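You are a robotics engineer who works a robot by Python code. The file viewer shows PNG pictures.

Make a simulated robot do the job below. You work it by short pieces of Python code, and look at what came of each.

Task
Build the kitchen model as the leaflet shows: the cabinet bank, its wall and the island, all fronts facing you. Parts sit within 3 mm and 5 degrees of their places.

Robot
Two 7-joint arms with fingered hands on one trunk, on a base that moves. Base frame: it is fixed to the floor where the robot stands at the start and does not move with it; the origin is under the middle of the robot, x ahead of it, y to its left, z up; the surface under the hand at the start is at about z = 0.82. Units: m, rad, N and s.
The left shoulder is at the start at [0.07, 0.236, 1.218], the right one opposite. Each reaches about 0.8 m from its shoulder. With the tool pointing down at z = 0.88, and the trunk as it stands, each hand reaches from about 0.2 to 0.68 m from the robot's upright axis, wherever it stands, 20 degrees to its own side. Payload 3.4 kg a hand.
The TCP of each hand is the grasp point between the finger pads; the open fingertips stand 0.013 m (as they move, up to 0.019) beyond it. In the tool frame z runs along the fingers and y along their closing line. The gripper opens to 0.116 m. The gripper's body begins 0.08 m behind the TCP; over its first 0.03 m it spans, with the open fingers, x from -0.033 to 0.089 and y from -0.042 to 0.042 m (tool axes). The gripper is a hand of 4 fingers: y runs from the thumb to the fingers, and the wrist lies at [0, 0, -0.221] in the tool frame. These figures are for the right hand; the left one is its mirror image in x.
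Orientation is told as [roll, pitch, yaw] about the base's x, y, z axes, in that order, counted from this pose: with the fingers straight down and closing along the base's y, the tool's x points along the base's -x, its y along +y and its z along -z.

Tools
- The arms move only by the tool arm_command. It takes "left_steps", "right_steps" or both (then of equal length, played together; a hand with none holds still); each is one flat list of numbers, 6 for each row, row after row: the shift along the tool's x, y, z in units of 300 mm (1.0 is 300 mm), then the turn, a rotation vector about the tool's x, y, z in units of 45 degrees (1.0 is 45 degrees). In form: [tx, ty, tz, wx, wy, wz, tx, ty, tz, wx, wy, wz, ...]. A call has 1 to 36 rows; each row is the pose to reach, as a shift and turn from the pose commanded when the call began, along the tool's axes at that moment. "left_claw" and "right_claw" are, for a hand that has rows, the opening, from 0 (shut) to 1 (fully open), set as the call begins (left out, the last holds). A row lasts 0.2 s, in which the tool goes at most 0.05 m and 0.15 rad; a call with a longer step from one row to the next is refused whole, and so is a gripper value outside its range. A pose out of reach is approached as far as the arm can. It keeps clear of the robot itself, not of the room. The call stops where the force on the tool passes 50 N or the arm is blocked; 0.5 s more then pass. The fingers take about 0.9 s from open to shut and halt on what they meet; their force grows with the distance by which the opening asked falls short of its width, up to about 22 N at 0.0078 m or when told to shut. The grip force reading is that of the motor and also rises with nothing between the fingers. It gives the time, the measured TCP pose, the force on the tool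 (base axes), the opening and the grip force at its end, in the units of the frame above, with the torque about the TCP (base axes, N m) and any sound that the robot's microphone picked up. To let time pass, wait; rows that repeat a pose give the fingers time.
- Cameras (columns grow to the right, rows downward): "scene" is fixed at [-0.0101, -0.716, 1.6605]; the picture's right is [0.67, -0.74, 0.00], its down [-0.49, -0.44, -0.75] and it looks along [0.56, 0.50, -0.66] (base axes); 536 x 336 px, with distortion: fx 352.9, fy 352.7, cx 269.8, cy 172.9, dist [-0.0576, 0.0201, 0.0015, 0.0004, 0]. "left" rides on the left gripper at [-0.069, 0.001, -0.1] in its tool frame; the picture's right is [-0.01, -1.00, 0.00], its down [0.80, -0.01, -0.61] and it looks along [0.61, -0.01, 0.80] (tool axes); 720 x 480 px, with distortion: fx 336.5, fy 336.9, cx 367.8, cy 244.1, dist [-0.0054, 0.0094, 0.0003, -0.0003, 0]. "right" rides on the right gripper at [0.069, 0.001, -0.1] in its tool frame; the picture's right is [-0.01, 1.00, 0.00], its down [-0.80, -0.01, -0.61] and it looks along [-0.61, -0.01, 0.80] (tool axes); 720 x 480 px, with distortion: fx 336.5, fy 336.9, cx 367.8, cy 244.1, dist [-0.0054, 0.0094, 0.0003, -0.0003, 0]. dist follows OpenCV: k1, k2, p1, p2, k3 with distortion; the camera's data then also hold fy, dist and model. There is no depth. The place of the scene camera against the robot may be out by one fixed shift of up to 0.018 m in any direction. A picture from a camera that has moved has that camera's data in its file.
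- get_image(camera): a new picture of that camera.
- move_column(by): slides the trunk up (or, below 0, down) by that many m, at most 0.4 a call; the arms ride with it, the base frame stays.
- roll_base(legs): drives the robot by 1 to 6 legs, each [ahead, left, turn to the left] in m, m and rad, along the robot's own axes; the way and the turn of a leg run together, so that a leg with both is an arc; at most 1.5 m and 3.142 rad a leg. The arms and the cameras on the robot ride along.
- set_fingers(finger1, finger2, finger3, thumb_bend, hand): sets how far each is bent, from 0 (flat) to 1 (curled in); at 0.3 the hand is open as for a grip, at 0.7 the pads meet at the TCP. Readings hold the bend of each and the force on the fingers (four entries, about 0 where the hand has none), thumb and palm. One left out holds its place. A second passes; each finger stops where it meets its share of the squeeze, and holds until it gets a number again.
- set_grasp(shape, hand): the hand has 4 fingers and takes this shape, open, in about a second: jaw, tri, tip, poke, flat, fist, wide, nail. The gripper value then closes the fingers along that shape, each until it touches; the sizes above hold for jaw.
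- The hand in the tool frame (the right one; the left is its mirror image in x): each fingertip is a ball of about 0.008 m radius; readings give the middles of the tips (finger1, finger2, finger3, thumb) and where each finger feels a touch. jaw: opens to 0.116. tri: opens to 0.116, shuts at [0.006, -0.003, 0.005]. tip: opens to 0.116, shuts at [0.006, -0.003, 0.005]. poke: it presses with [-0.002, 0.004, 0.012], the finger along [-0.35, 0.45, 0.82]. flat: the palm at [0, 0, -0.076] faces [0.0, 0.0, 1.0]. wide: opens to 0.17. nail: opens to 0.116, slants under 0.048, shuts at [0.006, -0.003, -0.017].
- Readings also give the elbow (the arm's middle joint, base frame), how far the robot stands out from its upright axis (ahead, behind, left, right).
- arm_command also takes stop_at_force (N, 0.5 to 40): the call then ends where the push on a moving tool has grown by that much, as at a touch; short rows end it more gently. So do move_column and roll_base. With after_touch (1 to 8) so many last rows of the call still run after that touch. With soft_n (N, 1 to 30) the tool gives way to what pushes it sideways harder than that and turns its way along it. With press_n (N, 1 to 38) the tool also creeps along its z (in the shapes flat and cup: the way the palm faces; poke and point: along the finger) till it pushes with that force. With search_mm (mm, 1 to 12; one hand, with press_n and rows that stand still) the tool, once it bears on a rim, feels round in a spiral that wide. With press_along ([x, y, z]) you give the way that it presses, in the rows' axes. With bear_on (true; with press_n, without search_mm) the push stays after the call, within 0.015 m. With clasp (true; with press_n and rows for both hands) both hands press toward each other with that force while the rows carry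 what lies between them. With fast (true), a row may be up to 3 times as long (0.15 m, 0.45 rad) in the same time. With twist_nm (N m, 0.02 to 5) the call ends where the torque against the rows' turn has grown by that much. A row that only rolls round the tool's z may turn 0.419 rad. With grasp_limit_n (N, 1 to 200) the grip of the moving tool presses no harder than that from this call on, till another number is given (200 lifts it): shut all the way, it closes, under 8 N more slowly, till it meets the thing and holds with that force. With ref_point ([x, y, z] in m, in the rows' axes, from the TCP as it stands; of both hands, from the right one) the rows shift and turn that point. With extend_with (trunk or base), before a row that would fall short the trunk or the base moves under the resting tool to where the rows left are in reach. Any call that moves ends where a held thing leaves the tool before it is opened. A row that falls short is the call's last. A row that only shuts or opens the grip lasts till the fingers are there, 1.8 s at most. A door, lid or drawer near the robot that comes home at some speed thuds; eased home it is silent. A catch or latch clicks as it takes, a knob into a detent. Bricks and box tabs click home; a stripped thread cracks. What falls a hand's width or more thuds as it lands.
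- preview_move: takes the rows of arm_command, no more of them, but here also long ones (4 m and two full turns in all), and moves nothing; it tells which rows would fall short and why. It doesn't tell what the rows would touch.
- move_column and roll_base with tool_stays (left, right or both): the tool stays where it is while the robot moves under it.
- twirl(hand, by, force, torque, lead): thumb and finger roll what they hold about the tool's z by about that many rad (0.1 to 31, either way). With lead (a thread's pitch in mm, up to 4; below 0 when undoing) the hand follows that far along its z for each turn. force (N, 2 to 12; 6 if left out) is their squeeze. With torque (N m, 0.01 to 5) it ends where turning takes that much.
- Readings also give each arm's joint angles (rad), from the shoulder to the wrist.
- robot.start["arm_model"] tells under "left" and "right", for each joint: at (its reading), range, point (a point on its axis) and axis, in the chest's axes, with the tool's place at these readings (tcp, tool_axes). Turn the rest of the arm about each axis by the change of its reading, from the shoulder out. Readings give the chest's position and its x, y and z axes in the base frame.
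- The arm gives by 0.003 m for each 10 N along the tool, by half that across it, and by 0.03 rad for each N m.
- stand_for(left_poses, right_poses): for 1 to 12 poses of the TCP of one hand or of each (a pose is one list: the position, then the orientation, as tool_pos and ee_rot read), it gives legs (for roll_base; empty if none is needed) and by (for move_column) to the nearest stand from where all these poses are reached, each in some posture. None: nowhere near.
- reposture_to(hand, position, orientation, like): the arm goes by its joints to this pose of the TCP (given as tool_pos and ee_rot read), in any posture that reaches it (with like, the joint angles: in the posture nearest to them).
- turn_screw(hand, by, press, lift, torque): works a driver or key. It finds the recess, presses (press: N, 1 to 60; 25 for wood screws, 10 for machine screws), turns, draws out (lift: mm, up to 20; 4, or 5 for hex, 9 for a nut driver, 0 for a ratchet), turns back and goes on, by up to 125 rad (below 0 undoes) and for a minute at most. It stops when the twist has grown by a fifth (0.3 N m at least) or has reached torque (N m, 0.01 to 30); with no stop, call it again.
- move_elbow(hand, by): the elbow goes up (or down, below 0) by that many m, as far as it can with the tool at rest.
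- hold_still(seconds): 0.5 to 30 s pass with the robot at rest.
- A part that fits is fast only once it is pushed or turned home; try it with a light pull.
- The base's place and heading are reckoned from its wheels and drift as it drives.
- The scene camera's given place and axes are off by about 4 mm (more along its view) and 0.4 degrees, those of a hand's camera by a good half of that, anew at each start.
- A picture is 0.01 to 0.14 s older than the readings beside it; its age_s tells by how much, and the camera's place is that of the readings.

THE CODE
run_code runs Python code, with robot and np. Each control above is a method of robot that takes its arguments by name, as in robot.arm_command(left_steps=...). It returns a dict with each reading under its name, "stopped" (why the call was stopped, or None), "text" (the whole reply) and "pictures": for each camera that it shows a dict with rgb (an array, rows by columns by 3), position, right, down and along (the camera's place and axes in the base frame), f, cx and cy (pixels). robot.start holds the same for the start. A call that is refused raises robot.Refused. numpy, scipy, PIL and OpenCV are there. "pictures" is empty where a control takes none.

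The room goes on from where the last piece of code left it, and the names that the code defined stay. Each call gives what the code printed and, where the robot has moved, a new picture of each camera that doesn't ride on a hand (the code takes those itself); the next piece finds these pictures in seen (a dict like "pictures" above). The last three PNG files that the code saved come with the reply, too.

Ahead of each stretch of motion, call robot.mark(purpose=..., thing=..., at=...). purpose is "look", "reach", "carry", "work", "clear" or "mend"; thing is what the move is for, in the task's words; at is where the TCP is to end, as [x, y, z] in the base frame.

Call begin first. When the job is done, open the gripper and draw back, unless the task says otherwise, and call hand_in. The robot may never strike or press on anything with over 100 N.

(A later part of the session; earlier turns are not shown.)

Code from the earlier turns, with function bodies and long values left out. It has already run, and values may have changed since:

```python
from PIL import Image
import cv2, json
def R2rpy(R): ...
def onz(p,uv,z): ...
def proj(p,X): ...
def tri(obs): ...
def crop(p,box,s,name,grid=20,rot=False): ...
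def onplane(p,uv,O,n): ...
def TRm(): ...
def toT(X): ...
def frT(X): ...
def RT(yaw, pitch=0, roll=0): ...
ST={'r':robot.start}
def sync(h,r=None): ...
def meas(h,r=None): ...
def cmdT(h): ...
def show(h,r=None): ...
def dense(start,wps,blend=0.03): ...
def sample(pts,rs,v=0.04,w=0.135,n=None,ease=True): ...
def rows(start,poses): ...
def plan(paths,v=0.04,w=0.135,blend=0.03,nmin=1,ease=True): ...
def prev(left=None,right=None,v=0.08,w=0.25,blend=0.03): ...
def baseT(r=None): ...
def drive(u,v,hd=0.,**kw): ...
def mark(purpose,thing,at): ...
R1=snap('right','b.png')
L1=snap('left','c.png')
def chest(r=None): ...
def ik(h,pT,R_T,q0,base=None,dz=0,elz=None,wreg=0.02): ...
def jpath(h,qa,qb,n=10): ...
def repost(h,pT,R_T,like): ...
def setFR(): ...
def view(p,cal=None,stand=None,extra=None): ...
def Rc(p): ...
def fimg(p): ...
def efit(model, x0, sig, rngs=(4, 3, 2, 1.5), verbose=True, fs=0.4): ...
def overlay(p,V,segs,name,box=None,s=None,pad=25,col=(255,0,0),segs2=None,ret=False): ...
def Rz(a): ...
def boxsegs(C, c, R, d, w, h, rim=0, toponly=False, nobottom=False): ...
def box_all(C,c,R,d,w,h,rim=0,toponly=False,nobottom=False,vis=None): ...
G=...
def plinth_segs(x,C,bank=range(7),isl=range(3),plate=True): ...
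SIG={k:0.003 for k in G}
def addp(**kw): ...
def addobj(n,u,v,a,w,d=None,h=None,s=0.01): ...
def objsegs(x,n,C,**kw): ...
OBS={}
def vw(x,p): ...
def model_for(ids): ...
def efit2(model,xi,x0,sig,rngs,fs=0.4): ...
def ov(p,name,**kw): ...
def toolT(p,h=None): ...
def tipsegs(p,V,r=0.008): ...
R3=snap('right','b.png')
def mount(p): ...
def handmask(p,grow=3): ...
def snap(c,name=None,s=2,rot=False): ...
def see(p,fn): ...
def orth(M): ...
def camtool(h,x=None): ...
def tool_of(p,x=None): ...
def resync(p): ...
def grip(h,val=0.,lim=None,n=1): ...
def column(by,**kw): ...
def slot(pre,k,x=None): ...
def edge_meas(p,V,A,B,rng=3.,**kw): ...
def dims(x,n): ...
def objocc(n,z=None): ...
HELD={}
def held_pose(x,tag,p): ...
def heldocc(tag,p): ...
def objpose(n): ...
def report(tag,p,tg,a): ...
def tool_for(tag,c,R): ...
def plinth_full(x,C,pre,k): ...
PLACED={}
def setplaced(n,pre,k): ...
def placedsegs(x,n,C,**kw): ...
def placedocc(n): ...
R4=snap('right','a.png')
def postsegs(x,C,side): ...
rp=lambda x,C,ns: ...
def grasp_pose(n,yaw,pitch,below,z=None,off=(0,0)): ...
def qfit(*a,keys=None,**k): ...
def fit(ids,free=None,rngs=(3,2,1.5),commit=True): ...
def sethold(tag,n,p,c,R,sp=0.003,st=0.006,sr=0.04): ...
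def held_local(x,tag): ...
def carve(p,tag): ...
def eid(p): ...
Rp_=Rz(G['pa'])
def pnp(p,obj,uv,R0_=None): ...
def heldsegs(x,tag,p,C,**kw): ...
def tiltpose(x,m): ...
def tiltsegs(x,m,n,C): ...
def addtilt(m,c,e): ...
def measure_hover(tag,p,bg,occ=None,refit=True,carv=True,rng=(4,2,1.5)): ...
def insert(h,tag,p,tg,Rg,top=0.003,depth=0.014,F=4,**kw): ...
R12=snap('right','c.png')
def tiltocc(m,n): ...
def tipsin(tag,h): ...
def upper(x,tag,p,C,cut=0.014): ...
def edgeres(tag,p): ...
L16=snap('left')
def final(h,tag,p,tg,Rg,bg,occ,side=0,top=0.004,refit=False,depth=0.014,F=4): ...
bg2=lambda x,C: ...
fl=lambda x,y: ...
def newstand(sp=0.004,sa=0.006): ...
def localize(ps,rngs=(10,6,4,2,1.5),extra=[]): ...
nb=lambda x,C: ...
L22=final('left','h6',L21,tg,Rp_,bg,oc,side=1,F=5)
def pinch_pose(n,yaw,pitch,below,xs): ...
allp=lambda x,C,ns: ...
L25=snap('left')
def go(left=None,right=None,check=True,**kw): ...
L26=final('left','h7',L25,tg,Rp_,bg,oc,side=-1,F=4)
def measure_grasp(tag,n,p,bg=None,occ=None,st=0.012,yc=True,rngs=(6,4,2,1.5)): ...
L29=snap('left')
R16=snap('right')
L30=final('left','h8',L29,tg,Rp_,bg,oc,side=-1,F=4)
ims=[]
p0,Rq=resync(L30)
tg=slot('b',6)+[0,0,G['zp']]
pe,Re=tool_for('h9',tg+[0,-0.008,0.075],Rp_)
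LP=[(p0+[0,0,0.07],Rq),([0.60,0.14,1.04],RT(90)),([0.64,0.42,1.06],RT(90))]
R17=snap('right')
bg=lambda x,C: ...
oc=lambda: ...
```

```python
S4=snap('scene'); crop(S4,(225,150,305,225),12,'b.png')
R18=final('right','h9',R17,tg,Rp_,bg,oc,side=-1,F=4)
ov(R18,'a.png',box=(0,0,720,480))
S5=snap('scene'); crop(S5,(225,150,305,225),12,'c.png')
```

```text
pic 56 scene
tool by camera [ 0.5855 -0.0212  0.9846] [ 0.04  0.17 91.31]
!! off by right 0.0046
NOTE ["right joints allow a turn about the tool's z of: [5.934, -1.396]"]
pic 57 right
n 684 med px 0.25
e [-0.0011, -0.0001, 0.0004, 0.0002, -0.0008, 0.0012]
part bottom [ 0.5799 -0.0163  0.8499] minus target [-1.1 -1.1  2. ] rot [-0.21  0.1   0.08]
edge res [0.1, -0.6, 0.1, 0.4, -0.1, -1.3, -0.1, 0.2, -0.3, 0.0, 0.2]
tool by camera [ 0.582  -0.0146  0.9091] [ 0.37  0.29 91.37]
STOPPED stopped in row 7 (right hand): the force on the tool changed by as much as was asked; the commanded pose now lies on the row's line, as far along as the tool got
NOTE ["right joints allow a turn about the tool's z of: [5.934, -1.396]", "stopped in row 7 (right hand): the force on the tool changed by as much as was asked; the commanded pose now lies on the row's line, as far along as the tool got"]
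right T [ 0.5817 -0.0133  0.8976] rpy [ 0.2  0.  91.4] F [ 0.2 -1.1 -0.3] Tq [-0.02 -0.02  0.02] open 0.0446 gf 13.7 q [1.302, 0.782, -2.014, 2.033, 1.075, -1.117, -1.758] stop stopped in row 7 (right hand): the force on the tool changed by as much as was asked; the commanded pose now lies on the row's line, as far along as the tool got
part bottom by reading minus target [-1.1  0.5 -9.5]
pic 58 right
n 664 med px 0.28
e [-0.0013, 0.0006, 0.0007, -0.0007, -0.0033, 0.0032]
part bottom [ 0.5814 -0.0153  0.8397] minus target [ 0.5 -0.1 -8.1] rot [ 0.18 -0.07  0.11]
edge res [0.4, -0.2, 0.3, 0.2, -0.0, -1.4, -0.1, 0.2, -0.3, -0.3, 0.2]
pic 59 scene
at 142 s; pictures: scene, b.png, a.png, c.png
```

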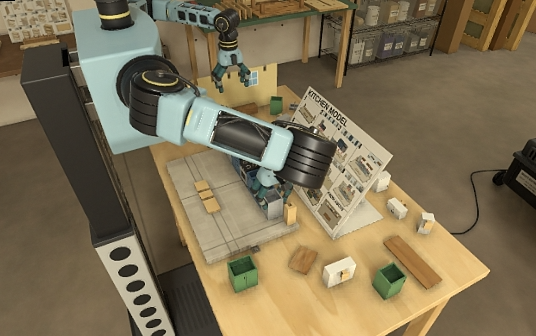

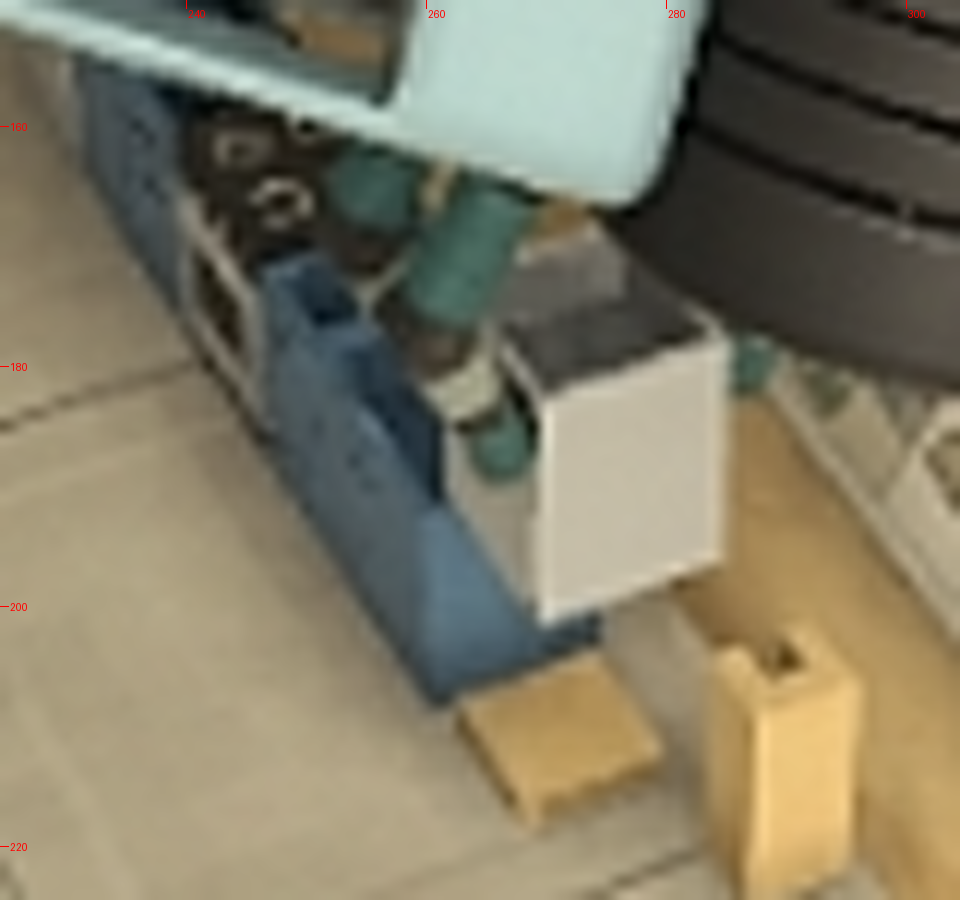

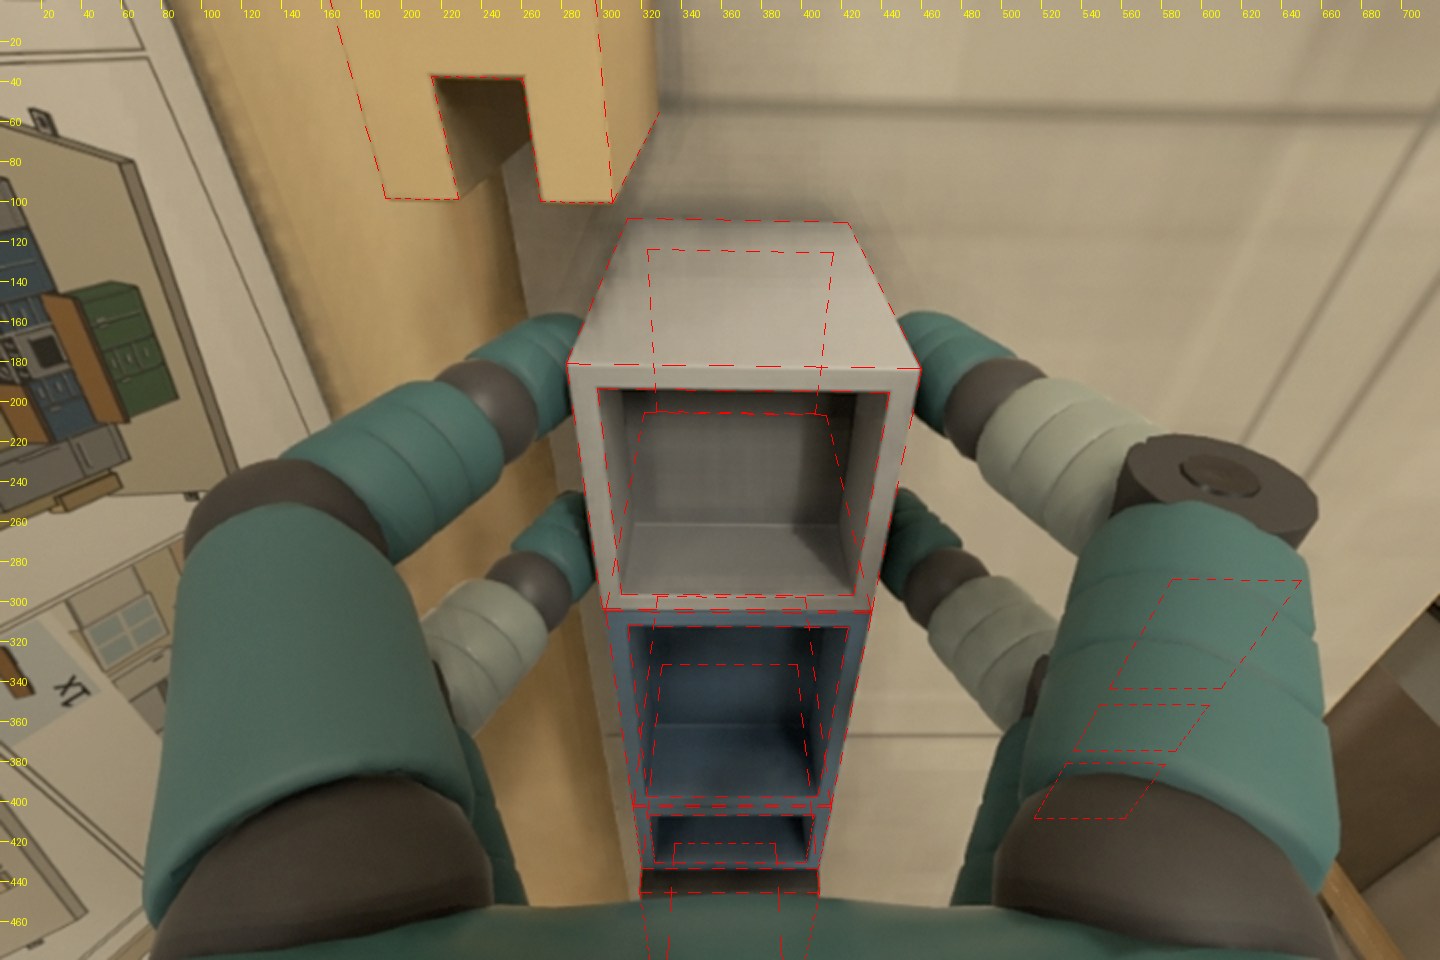

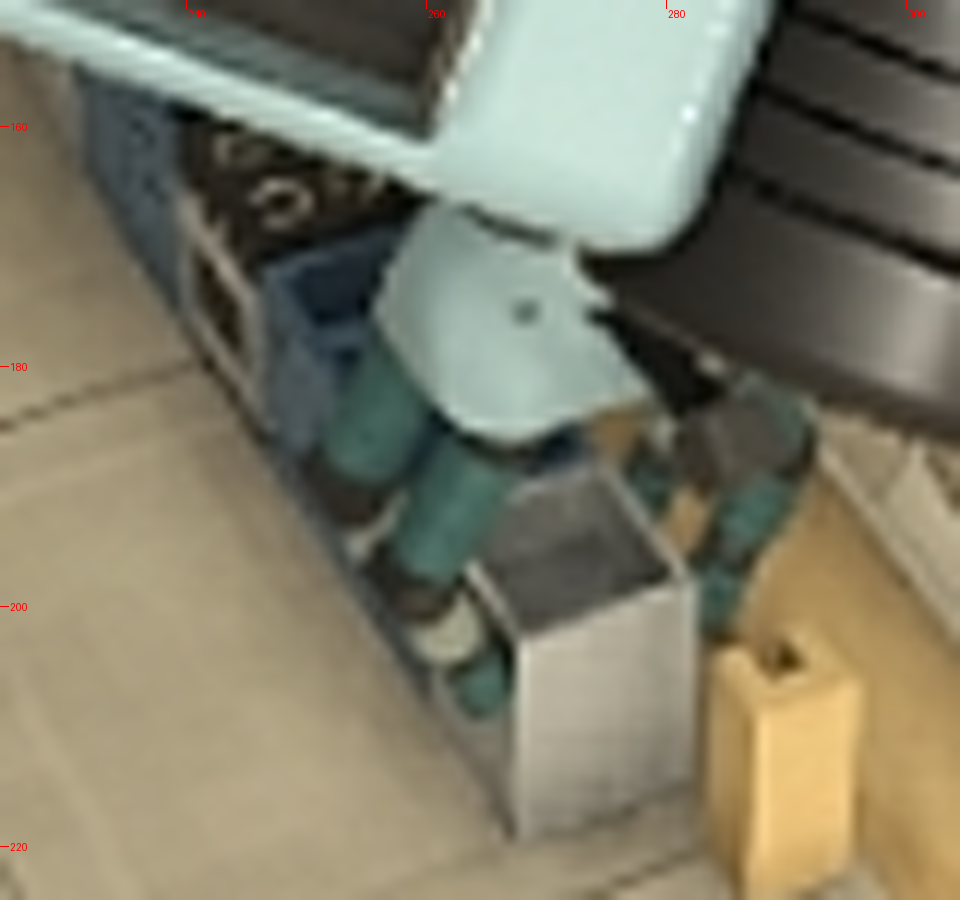

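```python
setplaced('dish','b',6)
V=vw(G,L26); f=lambda X,Y:(310+110-X/7-0.5,295+80-Y/7-0.5)
c,R=objpose('tops')
loc=lambda X:((np.array(X)-c)@R*1000).round(1)
print('top corners',loc(onz(V,[f(656,243),f(268,361),f(465,146)],G['zt']+G['tops_h'])))
print('blocks',loc(onz(V,[f(258,402),f(437,347),f(478,335),f(600,294)],G['zt'])))
print('plate underside',loc(onplane(V,[f(655,268),f(460,327),f(460,303)],c+R@[-G['tops_d']/2,0,0],R[:,0])))
print(np.degrees(G['tops_a']),c,dims(G,'tops'))
for n in PLACED: print(n,[round(float(G[n+'P_'+k]),4) for k in 'uva'],dims(G,n))
p0,Rq=resync(R18)
gp,gR=grasp_pose('tops',np.degrees(G['tops_a'])+90,0,0.0022); print(gp)
RP=[(p0+[0,0,0.065],Rq),([0.585,-0.13,0.975],RT(60)),(gp+[0,0,0.075],gR),(gp+[0,0,0.03],gR)]
prev(right=RP+[(gp,gR)])
```

```text
top corners [[-25.2 -40.6  11.5]
 [-26.   38.7  11.5]
 [ 29.3 -41.3  11.5]]
blocks [[-16.9  34.9   0. ]
 [-16.9  -0.8   0. ]
 [-17.1  -9.3   0. ]
 [-15.9 -37.    0. ]]
plate underside [[-27.  -39.2   8. ]
 [-27.    2.3   8.1]
 [-27.    2.4  12.2]]
-54.326912383508265 [ 0.5835 -0.2039  0.8208] (np.float64(0.05390672413912101), np.float64(0.07891730410301745), np.float64(0.011535994191855203))
blue1 [0.582, 0.2316, -0.0025] (np.float64(0.04959278683916862), np.float64(0.04372733190355145), np.float64(0.07183117087380428))
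drawR [0.5816, 0.1917, 0.0041] (np.float64(0.04959278683916862), np.float64(0.033528371994862166), np.float64(0.07183117087380428))
oven [0.5811, 0.1454, -0.0012] (np.float64(0.04959278683916862), np.float64(0.05605561166657332), np.float64(0.07730021343670926))
fridge [0.5813, 0.2847, -0.0012] (np.float64(0.04959278683916862), np.float64(0.059573856866762455), np.float64(0.1500249225480399))
drawL [0.5811, 0.0988, -0.0012] (np.float64(0.04959278683916862), 0.0335, np.float64(0.07183117087380428))
blue2 [0.581, 0.0457, -0.0012] (np.float64(0.04959278683916862), np.float64(0.06962819264095862), np.float64(0.07183117087380428))
dish [0.5809, -0.0152, -0.0012] (np.float64(0.04959278683916862), np.float64(0.04918648793096153), np.float64(0.07183117087380428))
tool by camera [ 0.5833 -0.014   0.899 ] [ 0.19 -0.11 91.39]
[ 0.5835 -0.2039  0.8342]
7 rows: every row is in reach
right fingertips at the last pose, as now bent (base frame): [[0.44, -0.378, 0.829], [0.477, -0.369, 0.829], [0.492, -0.428, 0.829], [0.455, -0.436, 0.829]]
at 142 s; pictures: scene
```

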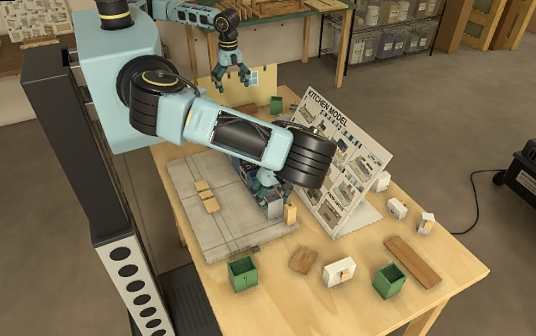

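```python
for p in (R12,):
    see(p,lambda x,C:rp(x,C,['dish','green1'])); p['occ']=lambda:[objocc('dish')]; qfit([p['id']],free=[eid(p)],rngs=(6,4,2))
V=vw(G,R12); V1_=vw(G,R1); V4=vw(G,R4)
print(tri([(V,(236.5,97)),(V1_,(179,113.5)),(V4,(411,218.5))]))
print(tri([(V,(242,151)),(V1_,(147,112.5)),(V4,(387,226.5))]))
print(tri([(V,(70.5,78)),(V4,(385,155))]))
print(tri([(V,(263,74)),(V1_,(206,98))]))
print('hook',tri([(V,(193,168)),(V4,(367,210))]),tri([(V,(183.5,161.5)),(V4,(369,207))]))
crop(R12,(60,50,280,180),6,'a.png'); crop(R1,(100,0,220,120),8,'b.png'); crop(R3,(340,170,440,305),7,'c.png')
```

```text
n 480 med px 0.2
(array([ 0.678 , -0.28  ,  0.8828]), [array([-0.5,  0.7]), array([0.5, 0.5]), array([-0. , -0.2])])
(array([ 0.6766, -0.3079,  0.8829]), [array([-0.2,  0.3]), array([0.4, 0. ]), array([-0.1,  0.1])])
(array([ 0.6003, -0.2767,  0.882 ]), [array([-0. , -0.1]), array([-0.,  0.])])
(array([ 0.6781, -0.2791,  0.825 ]), [array([ 0.5, -1.3]), array([-0.9, -0.3])])
hook (array([ 0.6477, -0.3189,  0.8832]), [array([-0.2, -0.9]), array([-0.3,  0.3])]) (array([ 0.6443, -0.3148,  0.8848]), [array([-0.1, -0.5]), array([-0.2,  0.2])])
at 142 s; pictures: a.png, b.png, c.png
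```

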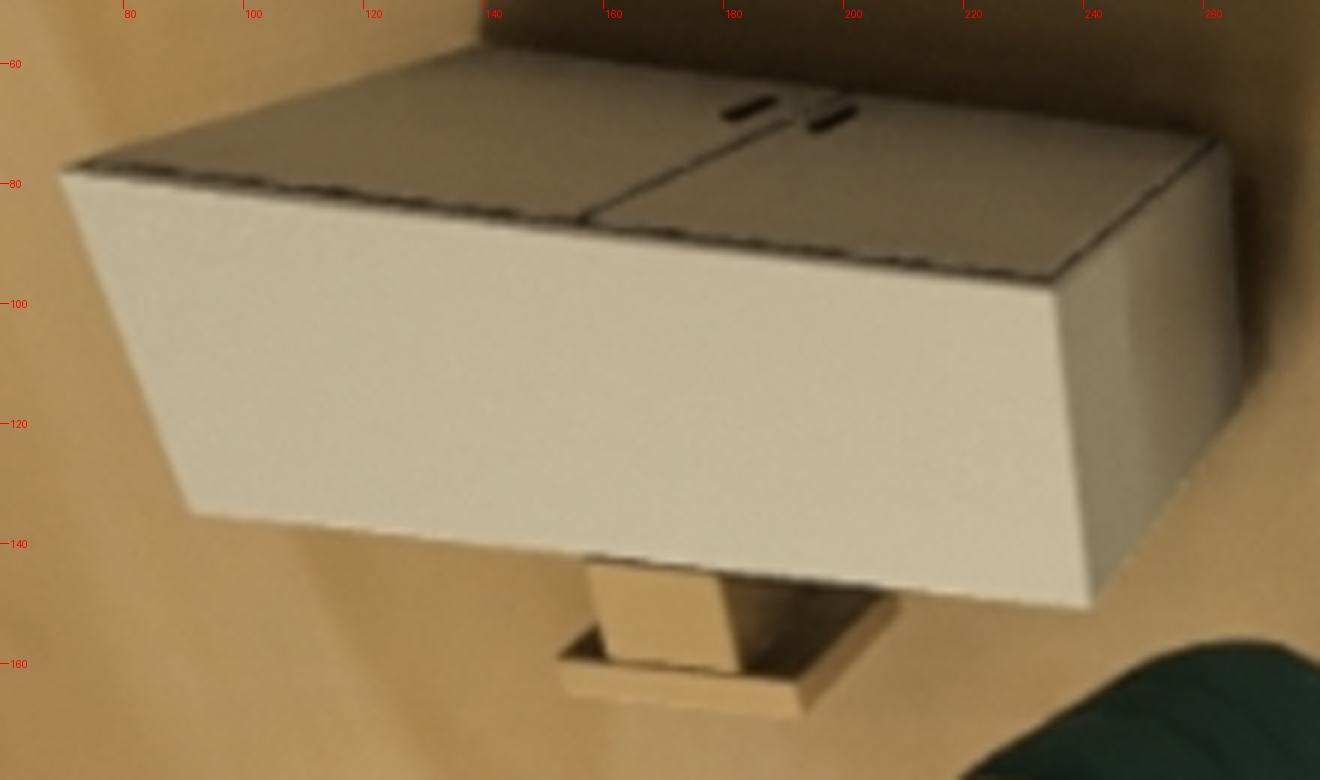

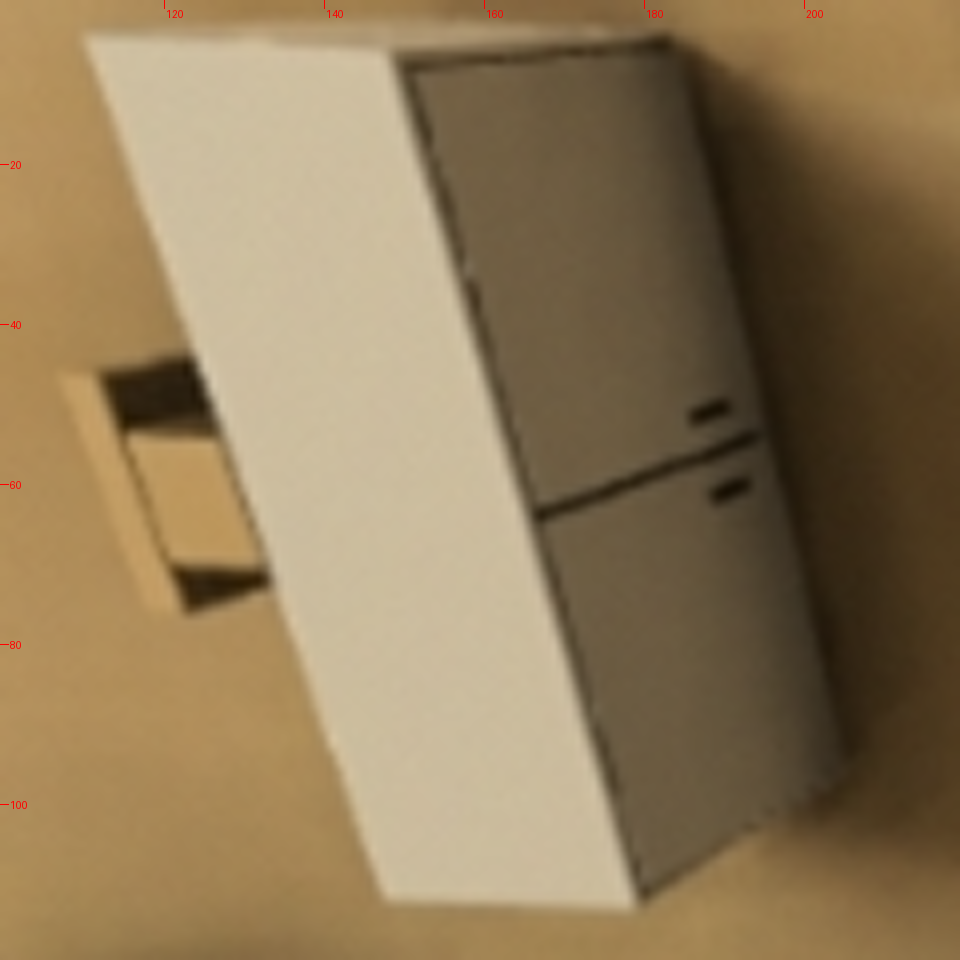

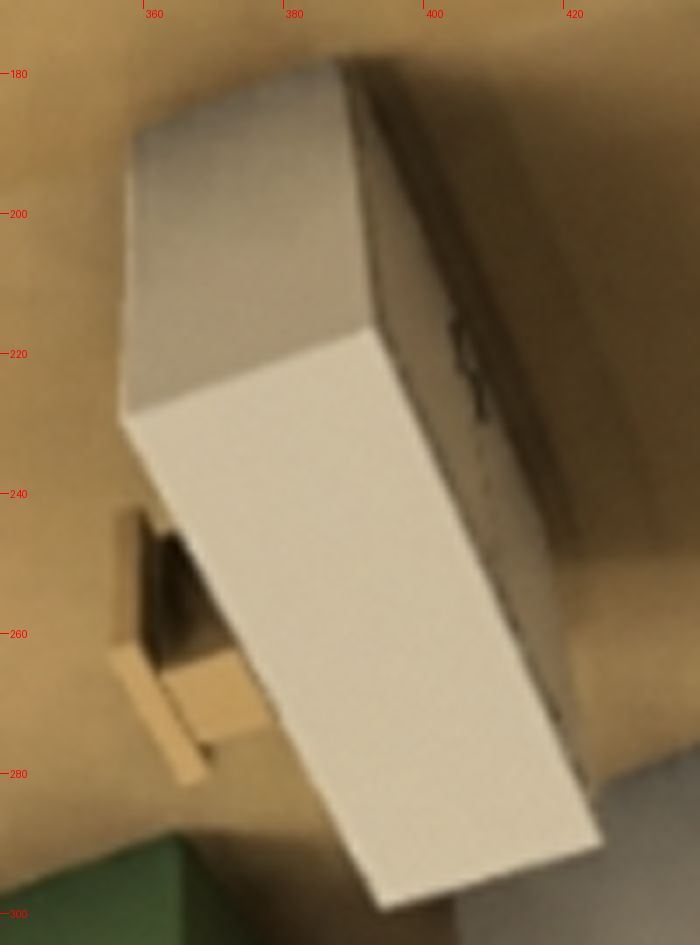

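```python
addobj('wc1',0.6385,-0.2923,-92.4,0.078,d=0.028,h=0.062)
mark('clear','dishwasher',p0+[0,0,0.06])
grip('right',0.68)
gp,gR=grasp_pose('tops',np.degrees(G['tops_a'])+90,0,0.0022,off=(-0.004,0))
mark('reach','short worktop',gp)
RP=[(p0+[0,0,0.065],Rq),([0.585,-0.12,0.975],RT(60)),(gp+[0,0,0.095],gR),(gp+[0,0,0.05],gR)]
go(right=RP,blend=0.022)
R19=snap('right')
see(R19,lambda x,C:rp(x,C,['tops','wc1'])+postsegs(x,C,'r')); R19['occ']=lambda:[objocc('wc1')]
OBS[R12['id']]=(R12,lambda x,C:rp(x,C,['dish','green1','wc1']))
qfit([R12['id']],free=['wc1'],rngs=(3,2,1.5),keys=['wc1'])
qfit([R19['id']],free=[eid(R19)],rngs=(7,4,2,1.5)); print([round(float(G[eid(R19)+str(k)]),4) for k in range(6)])
ov(R19,'a.png',box=(0,0,720,480)); t,R=tool_of(R19); print((t-gp)*1000)
```

```text
right T [ 0.582  -0.0128  0.8972] rpy [ 0.1  0.  91.4] F [ 0.5 -1.2 -0.4] Tq [-0.05 -0.04 -0.01] open 0.0782 gf 0.0 q [1.3, 0.78, -2.012, 2.03, 1.075, -1.115, -1.758] stop None
tips [[0.0192, 0.0482, 0.0046], [-0.0182, 0.0463, 0.0048], [-0.0194, -0.0474, 0.0044], [0.0189, -0.0472, 0.0044]] ff [0.0, 0.0, 0.1, 0.1, 0.1, 0.0]
NOTE ["right joints allow a turn about the tool's z of: [4.363, -1.571]"]
right T [ 0.5796 -0.2002  0.8828] rpy [-0.2  0.  35.5] F [-0.1 -0.6 -0.2] Tq [0. 0. 0.] open 0.0783 gf 0.1 q [1.29, 1.307, -2.044, 1.977, 1.141, -0.935, -1.363] stop None
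pic 60 right
n 712 med px 0.16 wc1_u=0.6382(0.1) wc1_v=-0.2920(0.1) wc1_a=-92.69deg(0.08) wc1_w=0.0773(0.2) wc1_d=0.0278(0.1) wc1_h=0.0621(0.3)
n 297 med px 0.34
[-0.0009, 0.001, -0.0015, -0.0023, -0.0005, 0.0005]
[-0.7579 -1.299  49.6692]
at 146 s; pictures: scene, a.png
```

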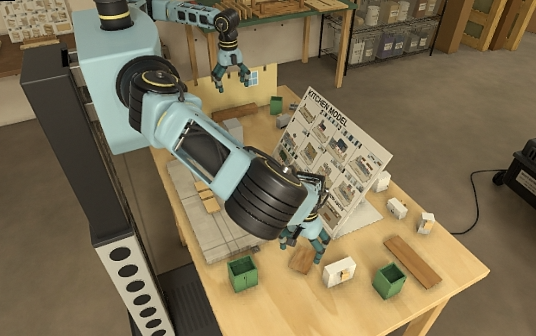

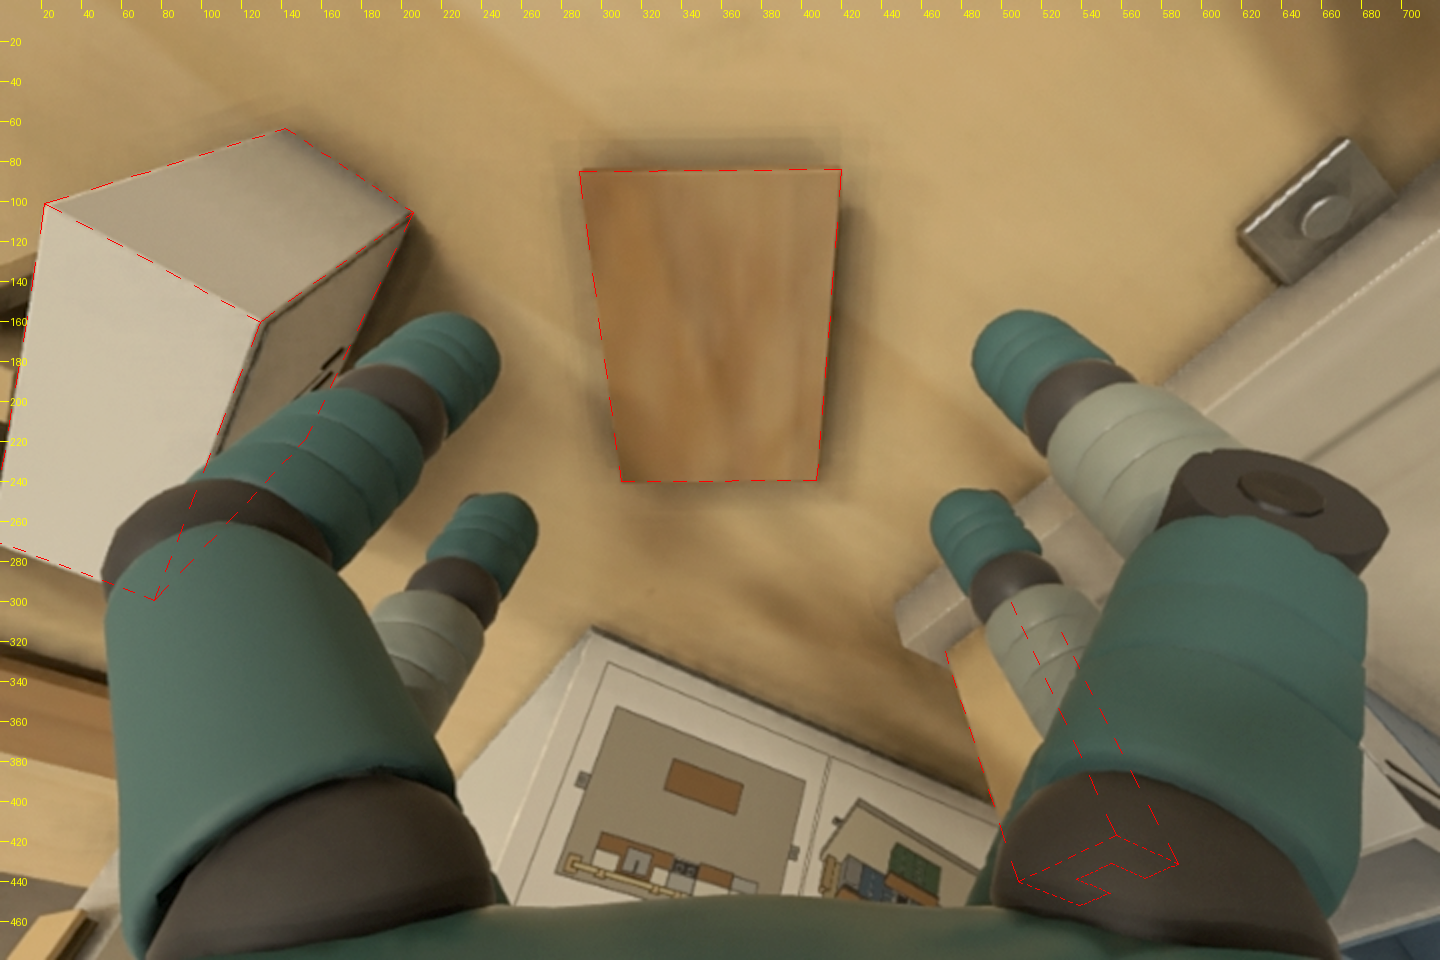

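```python
qfit([R19['id'],R3['id'],R4['id'],R1['id'],L1['id']],free=['tops',eid(R19)],rngs=(2,1.5),keys=['tops'])
resync(R19)
gp,gR=grasp_pose('tops',np.degrees(G['tops_a'])+90,0,0.0022,off=(-0.003,0))
go(right=[(gp+[0,0,0.005],gR)],v=0.02,quiet=True)
go(right=[(gp+[0,0,-0.005],gR)],v=0.002,ease=False,stop_at_force=2.5)
R20=snap('right'); see(R20,lambda x,C:rp(x,C,['tops','wc1'])); qfit([R20['id']],free=[eid(R20)],rngs=(7,4,2,1.5))
t,R=tool_of(R20); print('tool-grasp',(t-gp)*1000,'tip heights over table',[round(float((t+R@np.array(f))[2]-G['zt'])*1000,1) for f in ST['r']['right_fingertips']], ST['r']['right_finger forces'])
```

```text
n 2932 med px 0.14 tops_u=0.5836(0.1) tops_v=-0.2039(0.0) tops_a=-54.20deg(0.09) tops_w=0.0788(0.1) tops_d=0.0539(0.1) tops_h=0.0116(0.1)
tool by camera [ 0.5805 -0.202   0.8839] [-0.1   0.19 35.54]
NOTE ["right joints allow a turn about the tool's z of: [4.363, -1.745]"]
STOPPED stopped in row 6 (right hand): the force on the tool changed by as much as was asked; the commanded pose now lies on the row's line, as far along as the tool got
NOTE ["right joints allow a turn about the tool's z of: [4.363, -1.745]", "stopped in row 6 (right hand): the force on the tool changed by as much as was asked; the commanded pose now lies on the row's line, as far along as the tool got"]
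right T [ 0.5823 -0.1996  0.8328] rpy [ 0.2 -0.2 35.9] F [0.4 0.3 0.9] Tq [-0.05 -0.01  0.01] open 0.0781 gf 0.1 q [1.18, 1.187, -2.058, 1.822, 1.112, -0.808, -1.344] stop stopped in row 6 (right hand): the force on the tool changed by as much as was asked; the commanded pose now lies on the row's line, as far along as the tool got
pic 61 right
n 200 med px 0.34
tool-grasp [ 0.3289  0.9339 -0.3118] tip heights over table [8.5, 8.5, 8.7, 8.4] [0.1, 0.0, 0.2, 0.0, 0.4, 0.0]
at 149 s; pictures: scene
```

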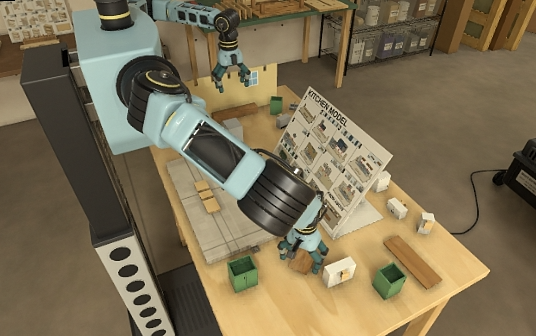

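```python
p0,Rq=resync(R20)
go(right=[(p0+[0,0,0.0008],Rq)],right_claw=0.36,grasp_limit_n=12,hold=4)
print(ST['r']['right_fingertips'],ST['r']['right_finger forces'],ST['r'].get('right_touch'))
R21=snap('right')
_heldsegs=heldsegs
FLAT={'tops':0.005}
def heldsegs(x,tag,p,C,**kw):
    n=HELD[tag][0]
    if n in FLAT:
        c,R=held_pose(x,tag,p); d,w,h=dims(x,n); S=boxsegs(C,c,R,d,w,h)
        if n+'_hx' in x:
            S+=boxsegs(C,c+R@[x[n+'_hx'],x[n+'_hy'],0],R,x[n+'_hd'],x[n+'_hw'],h)
        return S
    return _heldsegs(x,tag,p,C,**kw)
measure_grasp('h10','tops',R21,lambda x,C:rp(x,C,['wc1']),st=0.01); ov(R21,'a.png',box=(0,0,720,480))
```

```text
tool by camera [ 0.5822 -0.2005  0.8339] [ 0.2  -0.22 35.76]
NOTE ["right joints allow a turn about the tool's z of: [4.363, -1.745]"]
right T [ 0.5812 -0.1984  0.8333] rpy [ 0.3 -0.2 35.9] F [-0.4  0.4  0.1] Tq [ 0.01 -0.01  0.03] open 0.0486 gf 11.8 q [1.18, 1.192, -2.058, 1.827, 1.112, -0.812, -1.346] stop None
[[0.0194, 0.0337, 0.005], [-0.0188, 0.0317, 0.0043], [-0.0191, -0.0318, 0.0036], [0.0188, -0.0311, 0.0039]] [10.7, 10.3, 10.1, 0.1, 10.8, 0.0] [[0.0185, 0.0281, 0.004], [-0.0175, 0.0276, 0.0057], [-0.0196, -0.0276, 0.0039], [0.0187, -0.0258, 0.004]]
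pic 62 right
n 82 med px 0.13
n 83 med px 0.14 h10_p0=-0.0000(0.1) h10_r0=0.0199(3.9) h10_p1=0.0019(0.1) h10_r1=-0.0052(6.5) h10_p2=0.0131(0.2) h10_r2=-0.0376(3.9)
part bottom [ 0.5801 -0.1987  0.8221] minus target [-3.5  5.2  1.3] rot [ 1.15 -0.28 -2.15]
tips in part [[-30.9, -20.5, 8.8], [-30.4, 17.8, 8.9], [33.1, 20.5, 8.8], [33.8, -17.4, 9.1]]
edge res [-0.3, -0.1, 0.2, 0.1]
at 151 s; pictures: scene, a.png
```

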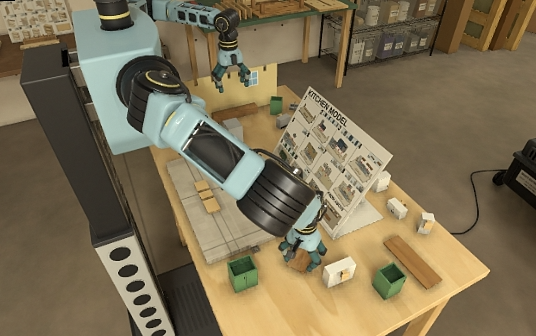

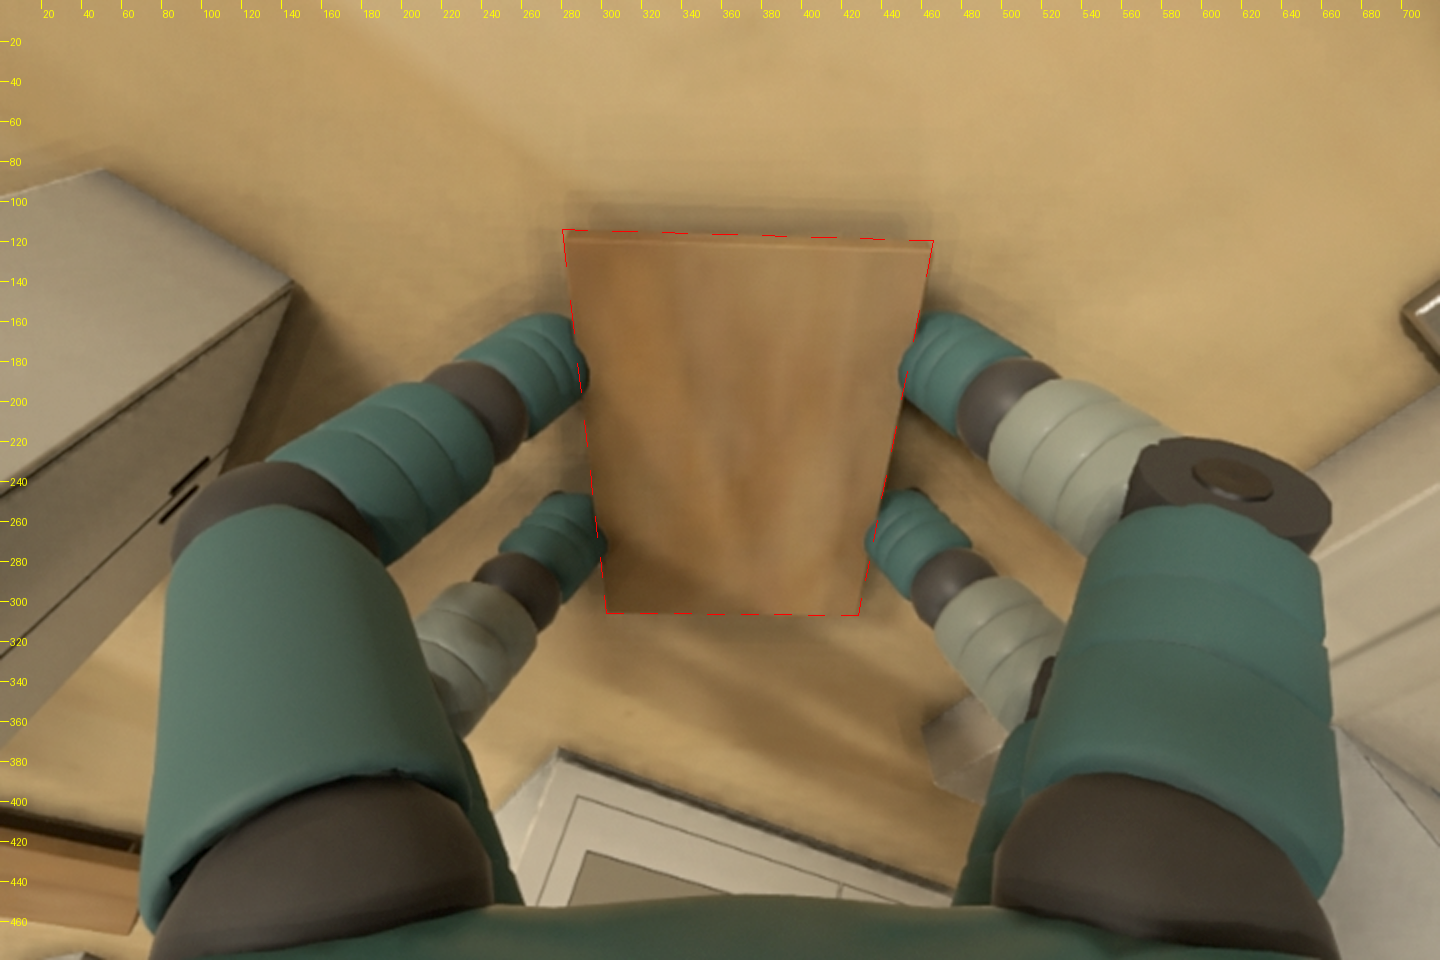

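```python
def flatsegs(x,n,c,R,C):
    d,w,h=dims(x,n); t=FLAT[n]; S=[]; l=R.T@(C-c); P_=lambda a,b,z:c+R@np.array([a,b,z])
    for s in (1,-1):
        z=h-t if s*l[0]>d/2 else h; S.append((P_(s*d/2,-w/2,z),P_(s*d/2,w/2,z)))
        z=h-t if s*l[1]>w/2 else h; S.append((P_(-d/2,s*w/2,z),P_(d/2,s*w/2,z)))
    if n+'_hx' in x: S+=boxsegs(C,c+R@[x[n+'_hx'],x[n+'_hy'],0],R,x[n+'_hd'],x[n+'_hw'],h)
    return S
def heldsegs(x,tag,p,C,**kw):
    n=HELD[tag][0]
    if n in FLAT: return flatsegs(x,n,*held_pose(x,tag,p),C)
    return _heldsegs(x,tag,p,C,**kw)
G['h10_r0']=0.;G['h10_r1']=0.;G['h10_p2']+=0.001
qfit([R21['id']],free=['h10_'],rngs=(5,3,2,1.5),keys=['h10']); report('h10',R21,objpose('tops')[0],G['tops_a']); edgeres('h10',R21); tipsin('h10','right')
ztop=G['zp']-0.009+G['H']
tg=np.array([0.5813-0.002,0.2142,ztop])
p0,Rq=resync(R21)
pe,Re=tool_for('h10',tg+[0,-0.006,0.035],Rp_); print(pe,np.degrees(R2rpy(Re)))
mark('carry','short worktop',tool_for('h10',tg-[0,0,0.0066],Rp_)[0])
RP=[(p0+[0,0,0.125],Rq),([0.575,-0.05,0.975],RT(70)),([0.578,0.13,0.968],Re),(pe,Re)]
go(right=RP,blend=0.025,hold=1)
R22=snap('right')
bg=lambda x,C:plinth_segs(x,C,[],[0,1,2])+allp(x,C,['oven','drawR','blue1','fridge'])
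oc=lambda:[placedocc(n) for n in ('oven','drawR','blue1','fridge')]
measure_hover('h10',R22,bg,oc,refit=False); edgeres('h10',R22); report('h10',R22,tg,G['pa']); ov(R22,'a.png',box=(0,0,720,480))
```

```text
n 36 med px 0.13 h10_p0=-0.0012(0.3) h10_r0=-0.0002(9.9) h10_p1=0.0019(0.2) h10_r1=0.0007(9.9) h10_p2=0.0138(0.5) h10_r2=-0.0404(4.9)
part bottom [ 0.5811 -0.1981  0.8215] minus target [-2.5  5.8  0.6] rot [-0.01  0.04 -2.32]
edge res [0.1, -0.5, -0.3, -0.0]
tips in part [[-30.9, -21.9, 8.8], [-30.5, 16.3, 9.7], [33.0, 19.2, 10.1], [33.8, -18.7, 9.6]]
tool by camera [ 0.5812 -0.2004  0.8352] [ 0.35 -0.28 35.83]
[0.5813 0.207  0.9594] [ 0.3101 -0.2904 92.2778]
!! off by right 0.005
NOTE ["right joints allow a turn about the tool's z of: [5.061, -1.396]"]
right T [0.5817 0.2102 0.9556] rpy [ 0.2  0.  92. ] F [0.1 0.2 0. ] Tq [ 0.01 -0.01  0.04] open 0.0482 gf 12.4 q [1.297, 0.058, -1.805, 1.639, 1.274, -1.347, -1.536] stop None
pic 63 right
n 395 med px 0.27
e [-0.003, 0.0003, -0.0005, -0.0, 0.0014, 0.0016]
edge res [0.3, -0.7, -0.3, 0.5]
part bottom [0.5814 0.2106 0.9429] minus target [ 2.1 -3.6 32.1] rot [-0.16 -0.17 -0.32]
at 155 s; pictures: scene, a.png
```

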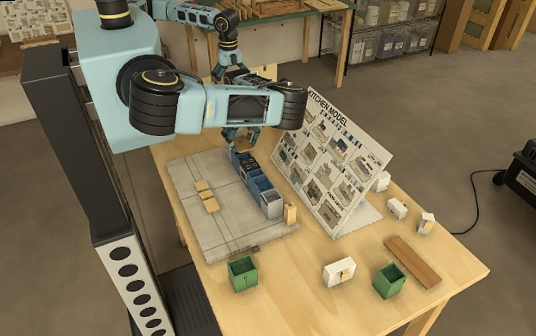

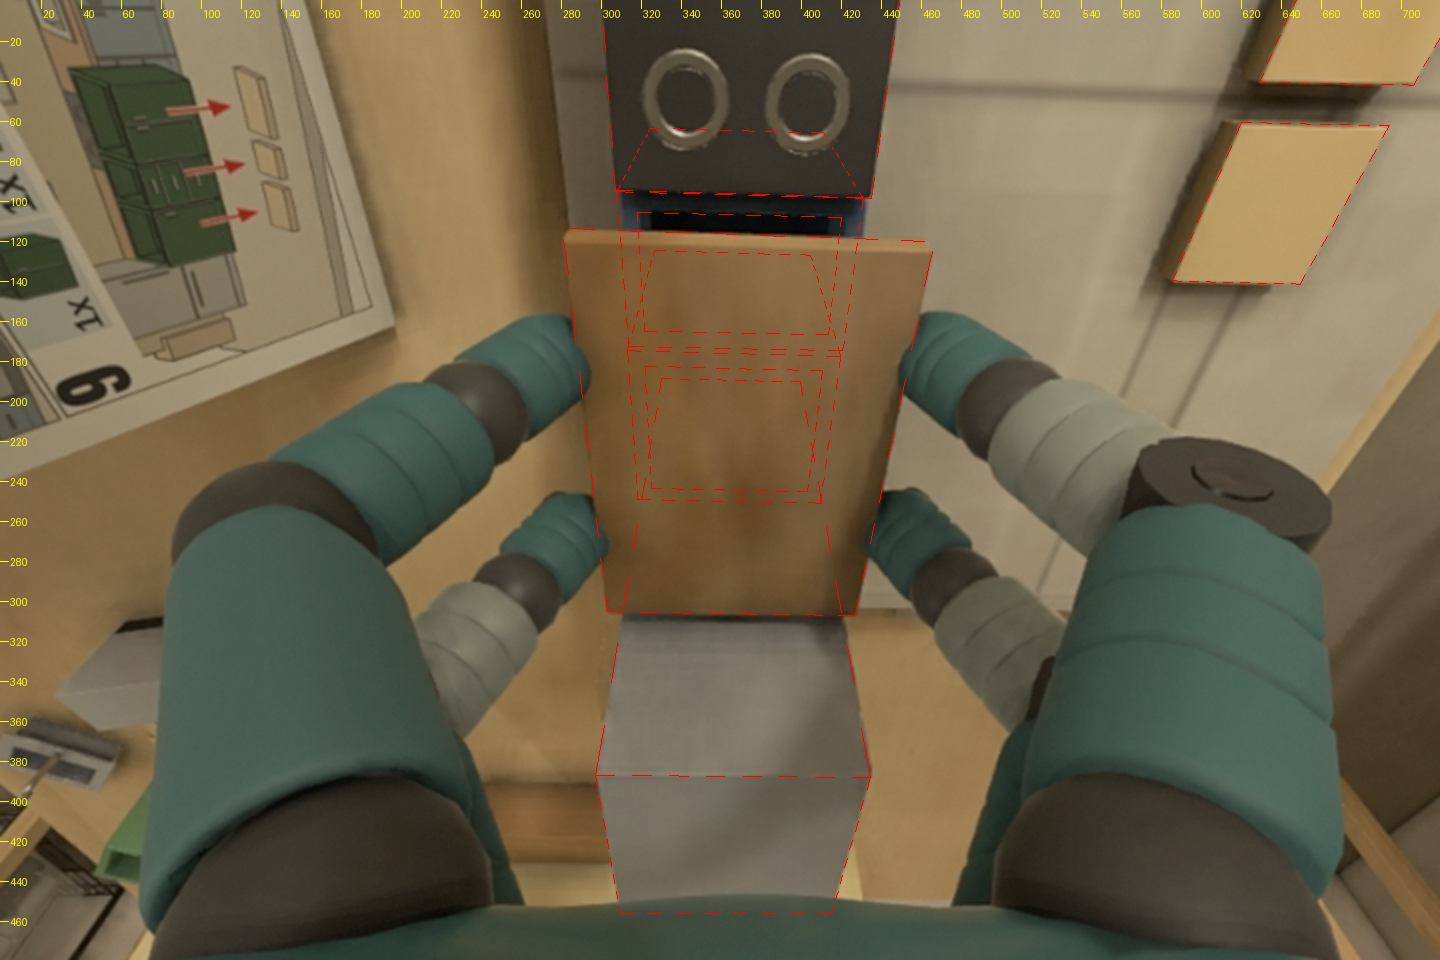

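```python
SIG['h10_r0']=SIG['h10_r1']=0.006
measure_hover('h10',R22,bg,oc,refit=True,rng=(2,1.5)); report('h10',R22,tg,G['pa'])
R23=final('right','h10',R22,tg,Rp_,bg,oc,side=-0.5,top=0.004,depth=0.009,F=4)
ov(R23,'a.png',box=(160,0,560,480)); print(ST['r']['right_finger forces'],ST['r'].get('right_touch'))
```

```text
n 79 med px 0.15 h10_p0=-0.0010(0.1) h10_r0=0.0023(3.3) h10_p1=0.0019(0.1) h10_r1=-0.0021(5.4) h10_p2=0.0133(0.2) h10_r2=-0.0402(2.3)
n 393 med px 0.2
e [-0.003, 0.0003, -0.0005, -0.0, 0.0014, 0.0016]
part bottom [0.5814 0.2104 0.9433] minus target [ 2.1 -3.8 32.6] rot [-0.02 -0.33 -0.3 ]
tool by camera [0.5833 0.2094 0.9566] [ 0.15 -0.12 91.96]
NOTE ["right joints allow a turn about the tool's z of: [5.061, -1.396]"]
pic 64 right
n 337 med px 0.2
e [-0.001, 0.0005, -0.0013, 0.0001, 0.0006, 0.0014]
part bottom [0.5797 0.2113 0.9148] minus target [ 0.4 -2.9  4.1] rot [-0.04  0.22  0.1 ]
edge res [0.0, -0.1, 0.0, -0.1]
tool by camera [0.5818 0.2103 0.9281] [ 0.69 -0.13 92.36]
!! off by right 0.0044
NOTE ["right joints allow a turn about the tool's z of: [5.061, -1.396]"]
right T [0.5773 0.215  0.9158] rpy [ 0.7 -0.2 92.5] F [1.4 0.1 3.8] Tq [ 0.03 -0.07 -0.03] open 0.0482 gf 11.9 q [1.241, 0.012, -1.869, 1.539, 1.244, -1.271, -1.564] stop None
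part bottom by reading minus target [-4.1  1.8 -8.2]
pic 65 right
n 227 med px 0.21
e [-0.0005, -0.0008, 0.0024, 0.0002, 0.0008, -0.0]
part bottom [0.577  0.2159 0.9011] minus target [-2.3  1.7 -9.6] rot [0.06 0.18 0.14]
edge res [0.4, -0.8, -0.1, None]
[10.2, 10.4, 11.1, 0.1, 11.4, 0.1] [[0.0192, 0.0282, 0.004], [-0.0176, 0.0273, 0.005], [-0.0193, -0.0268, 0.0036], [0.0193, -0.025, 0.0039]]
at 158 s; pictures: scene, a.png
```

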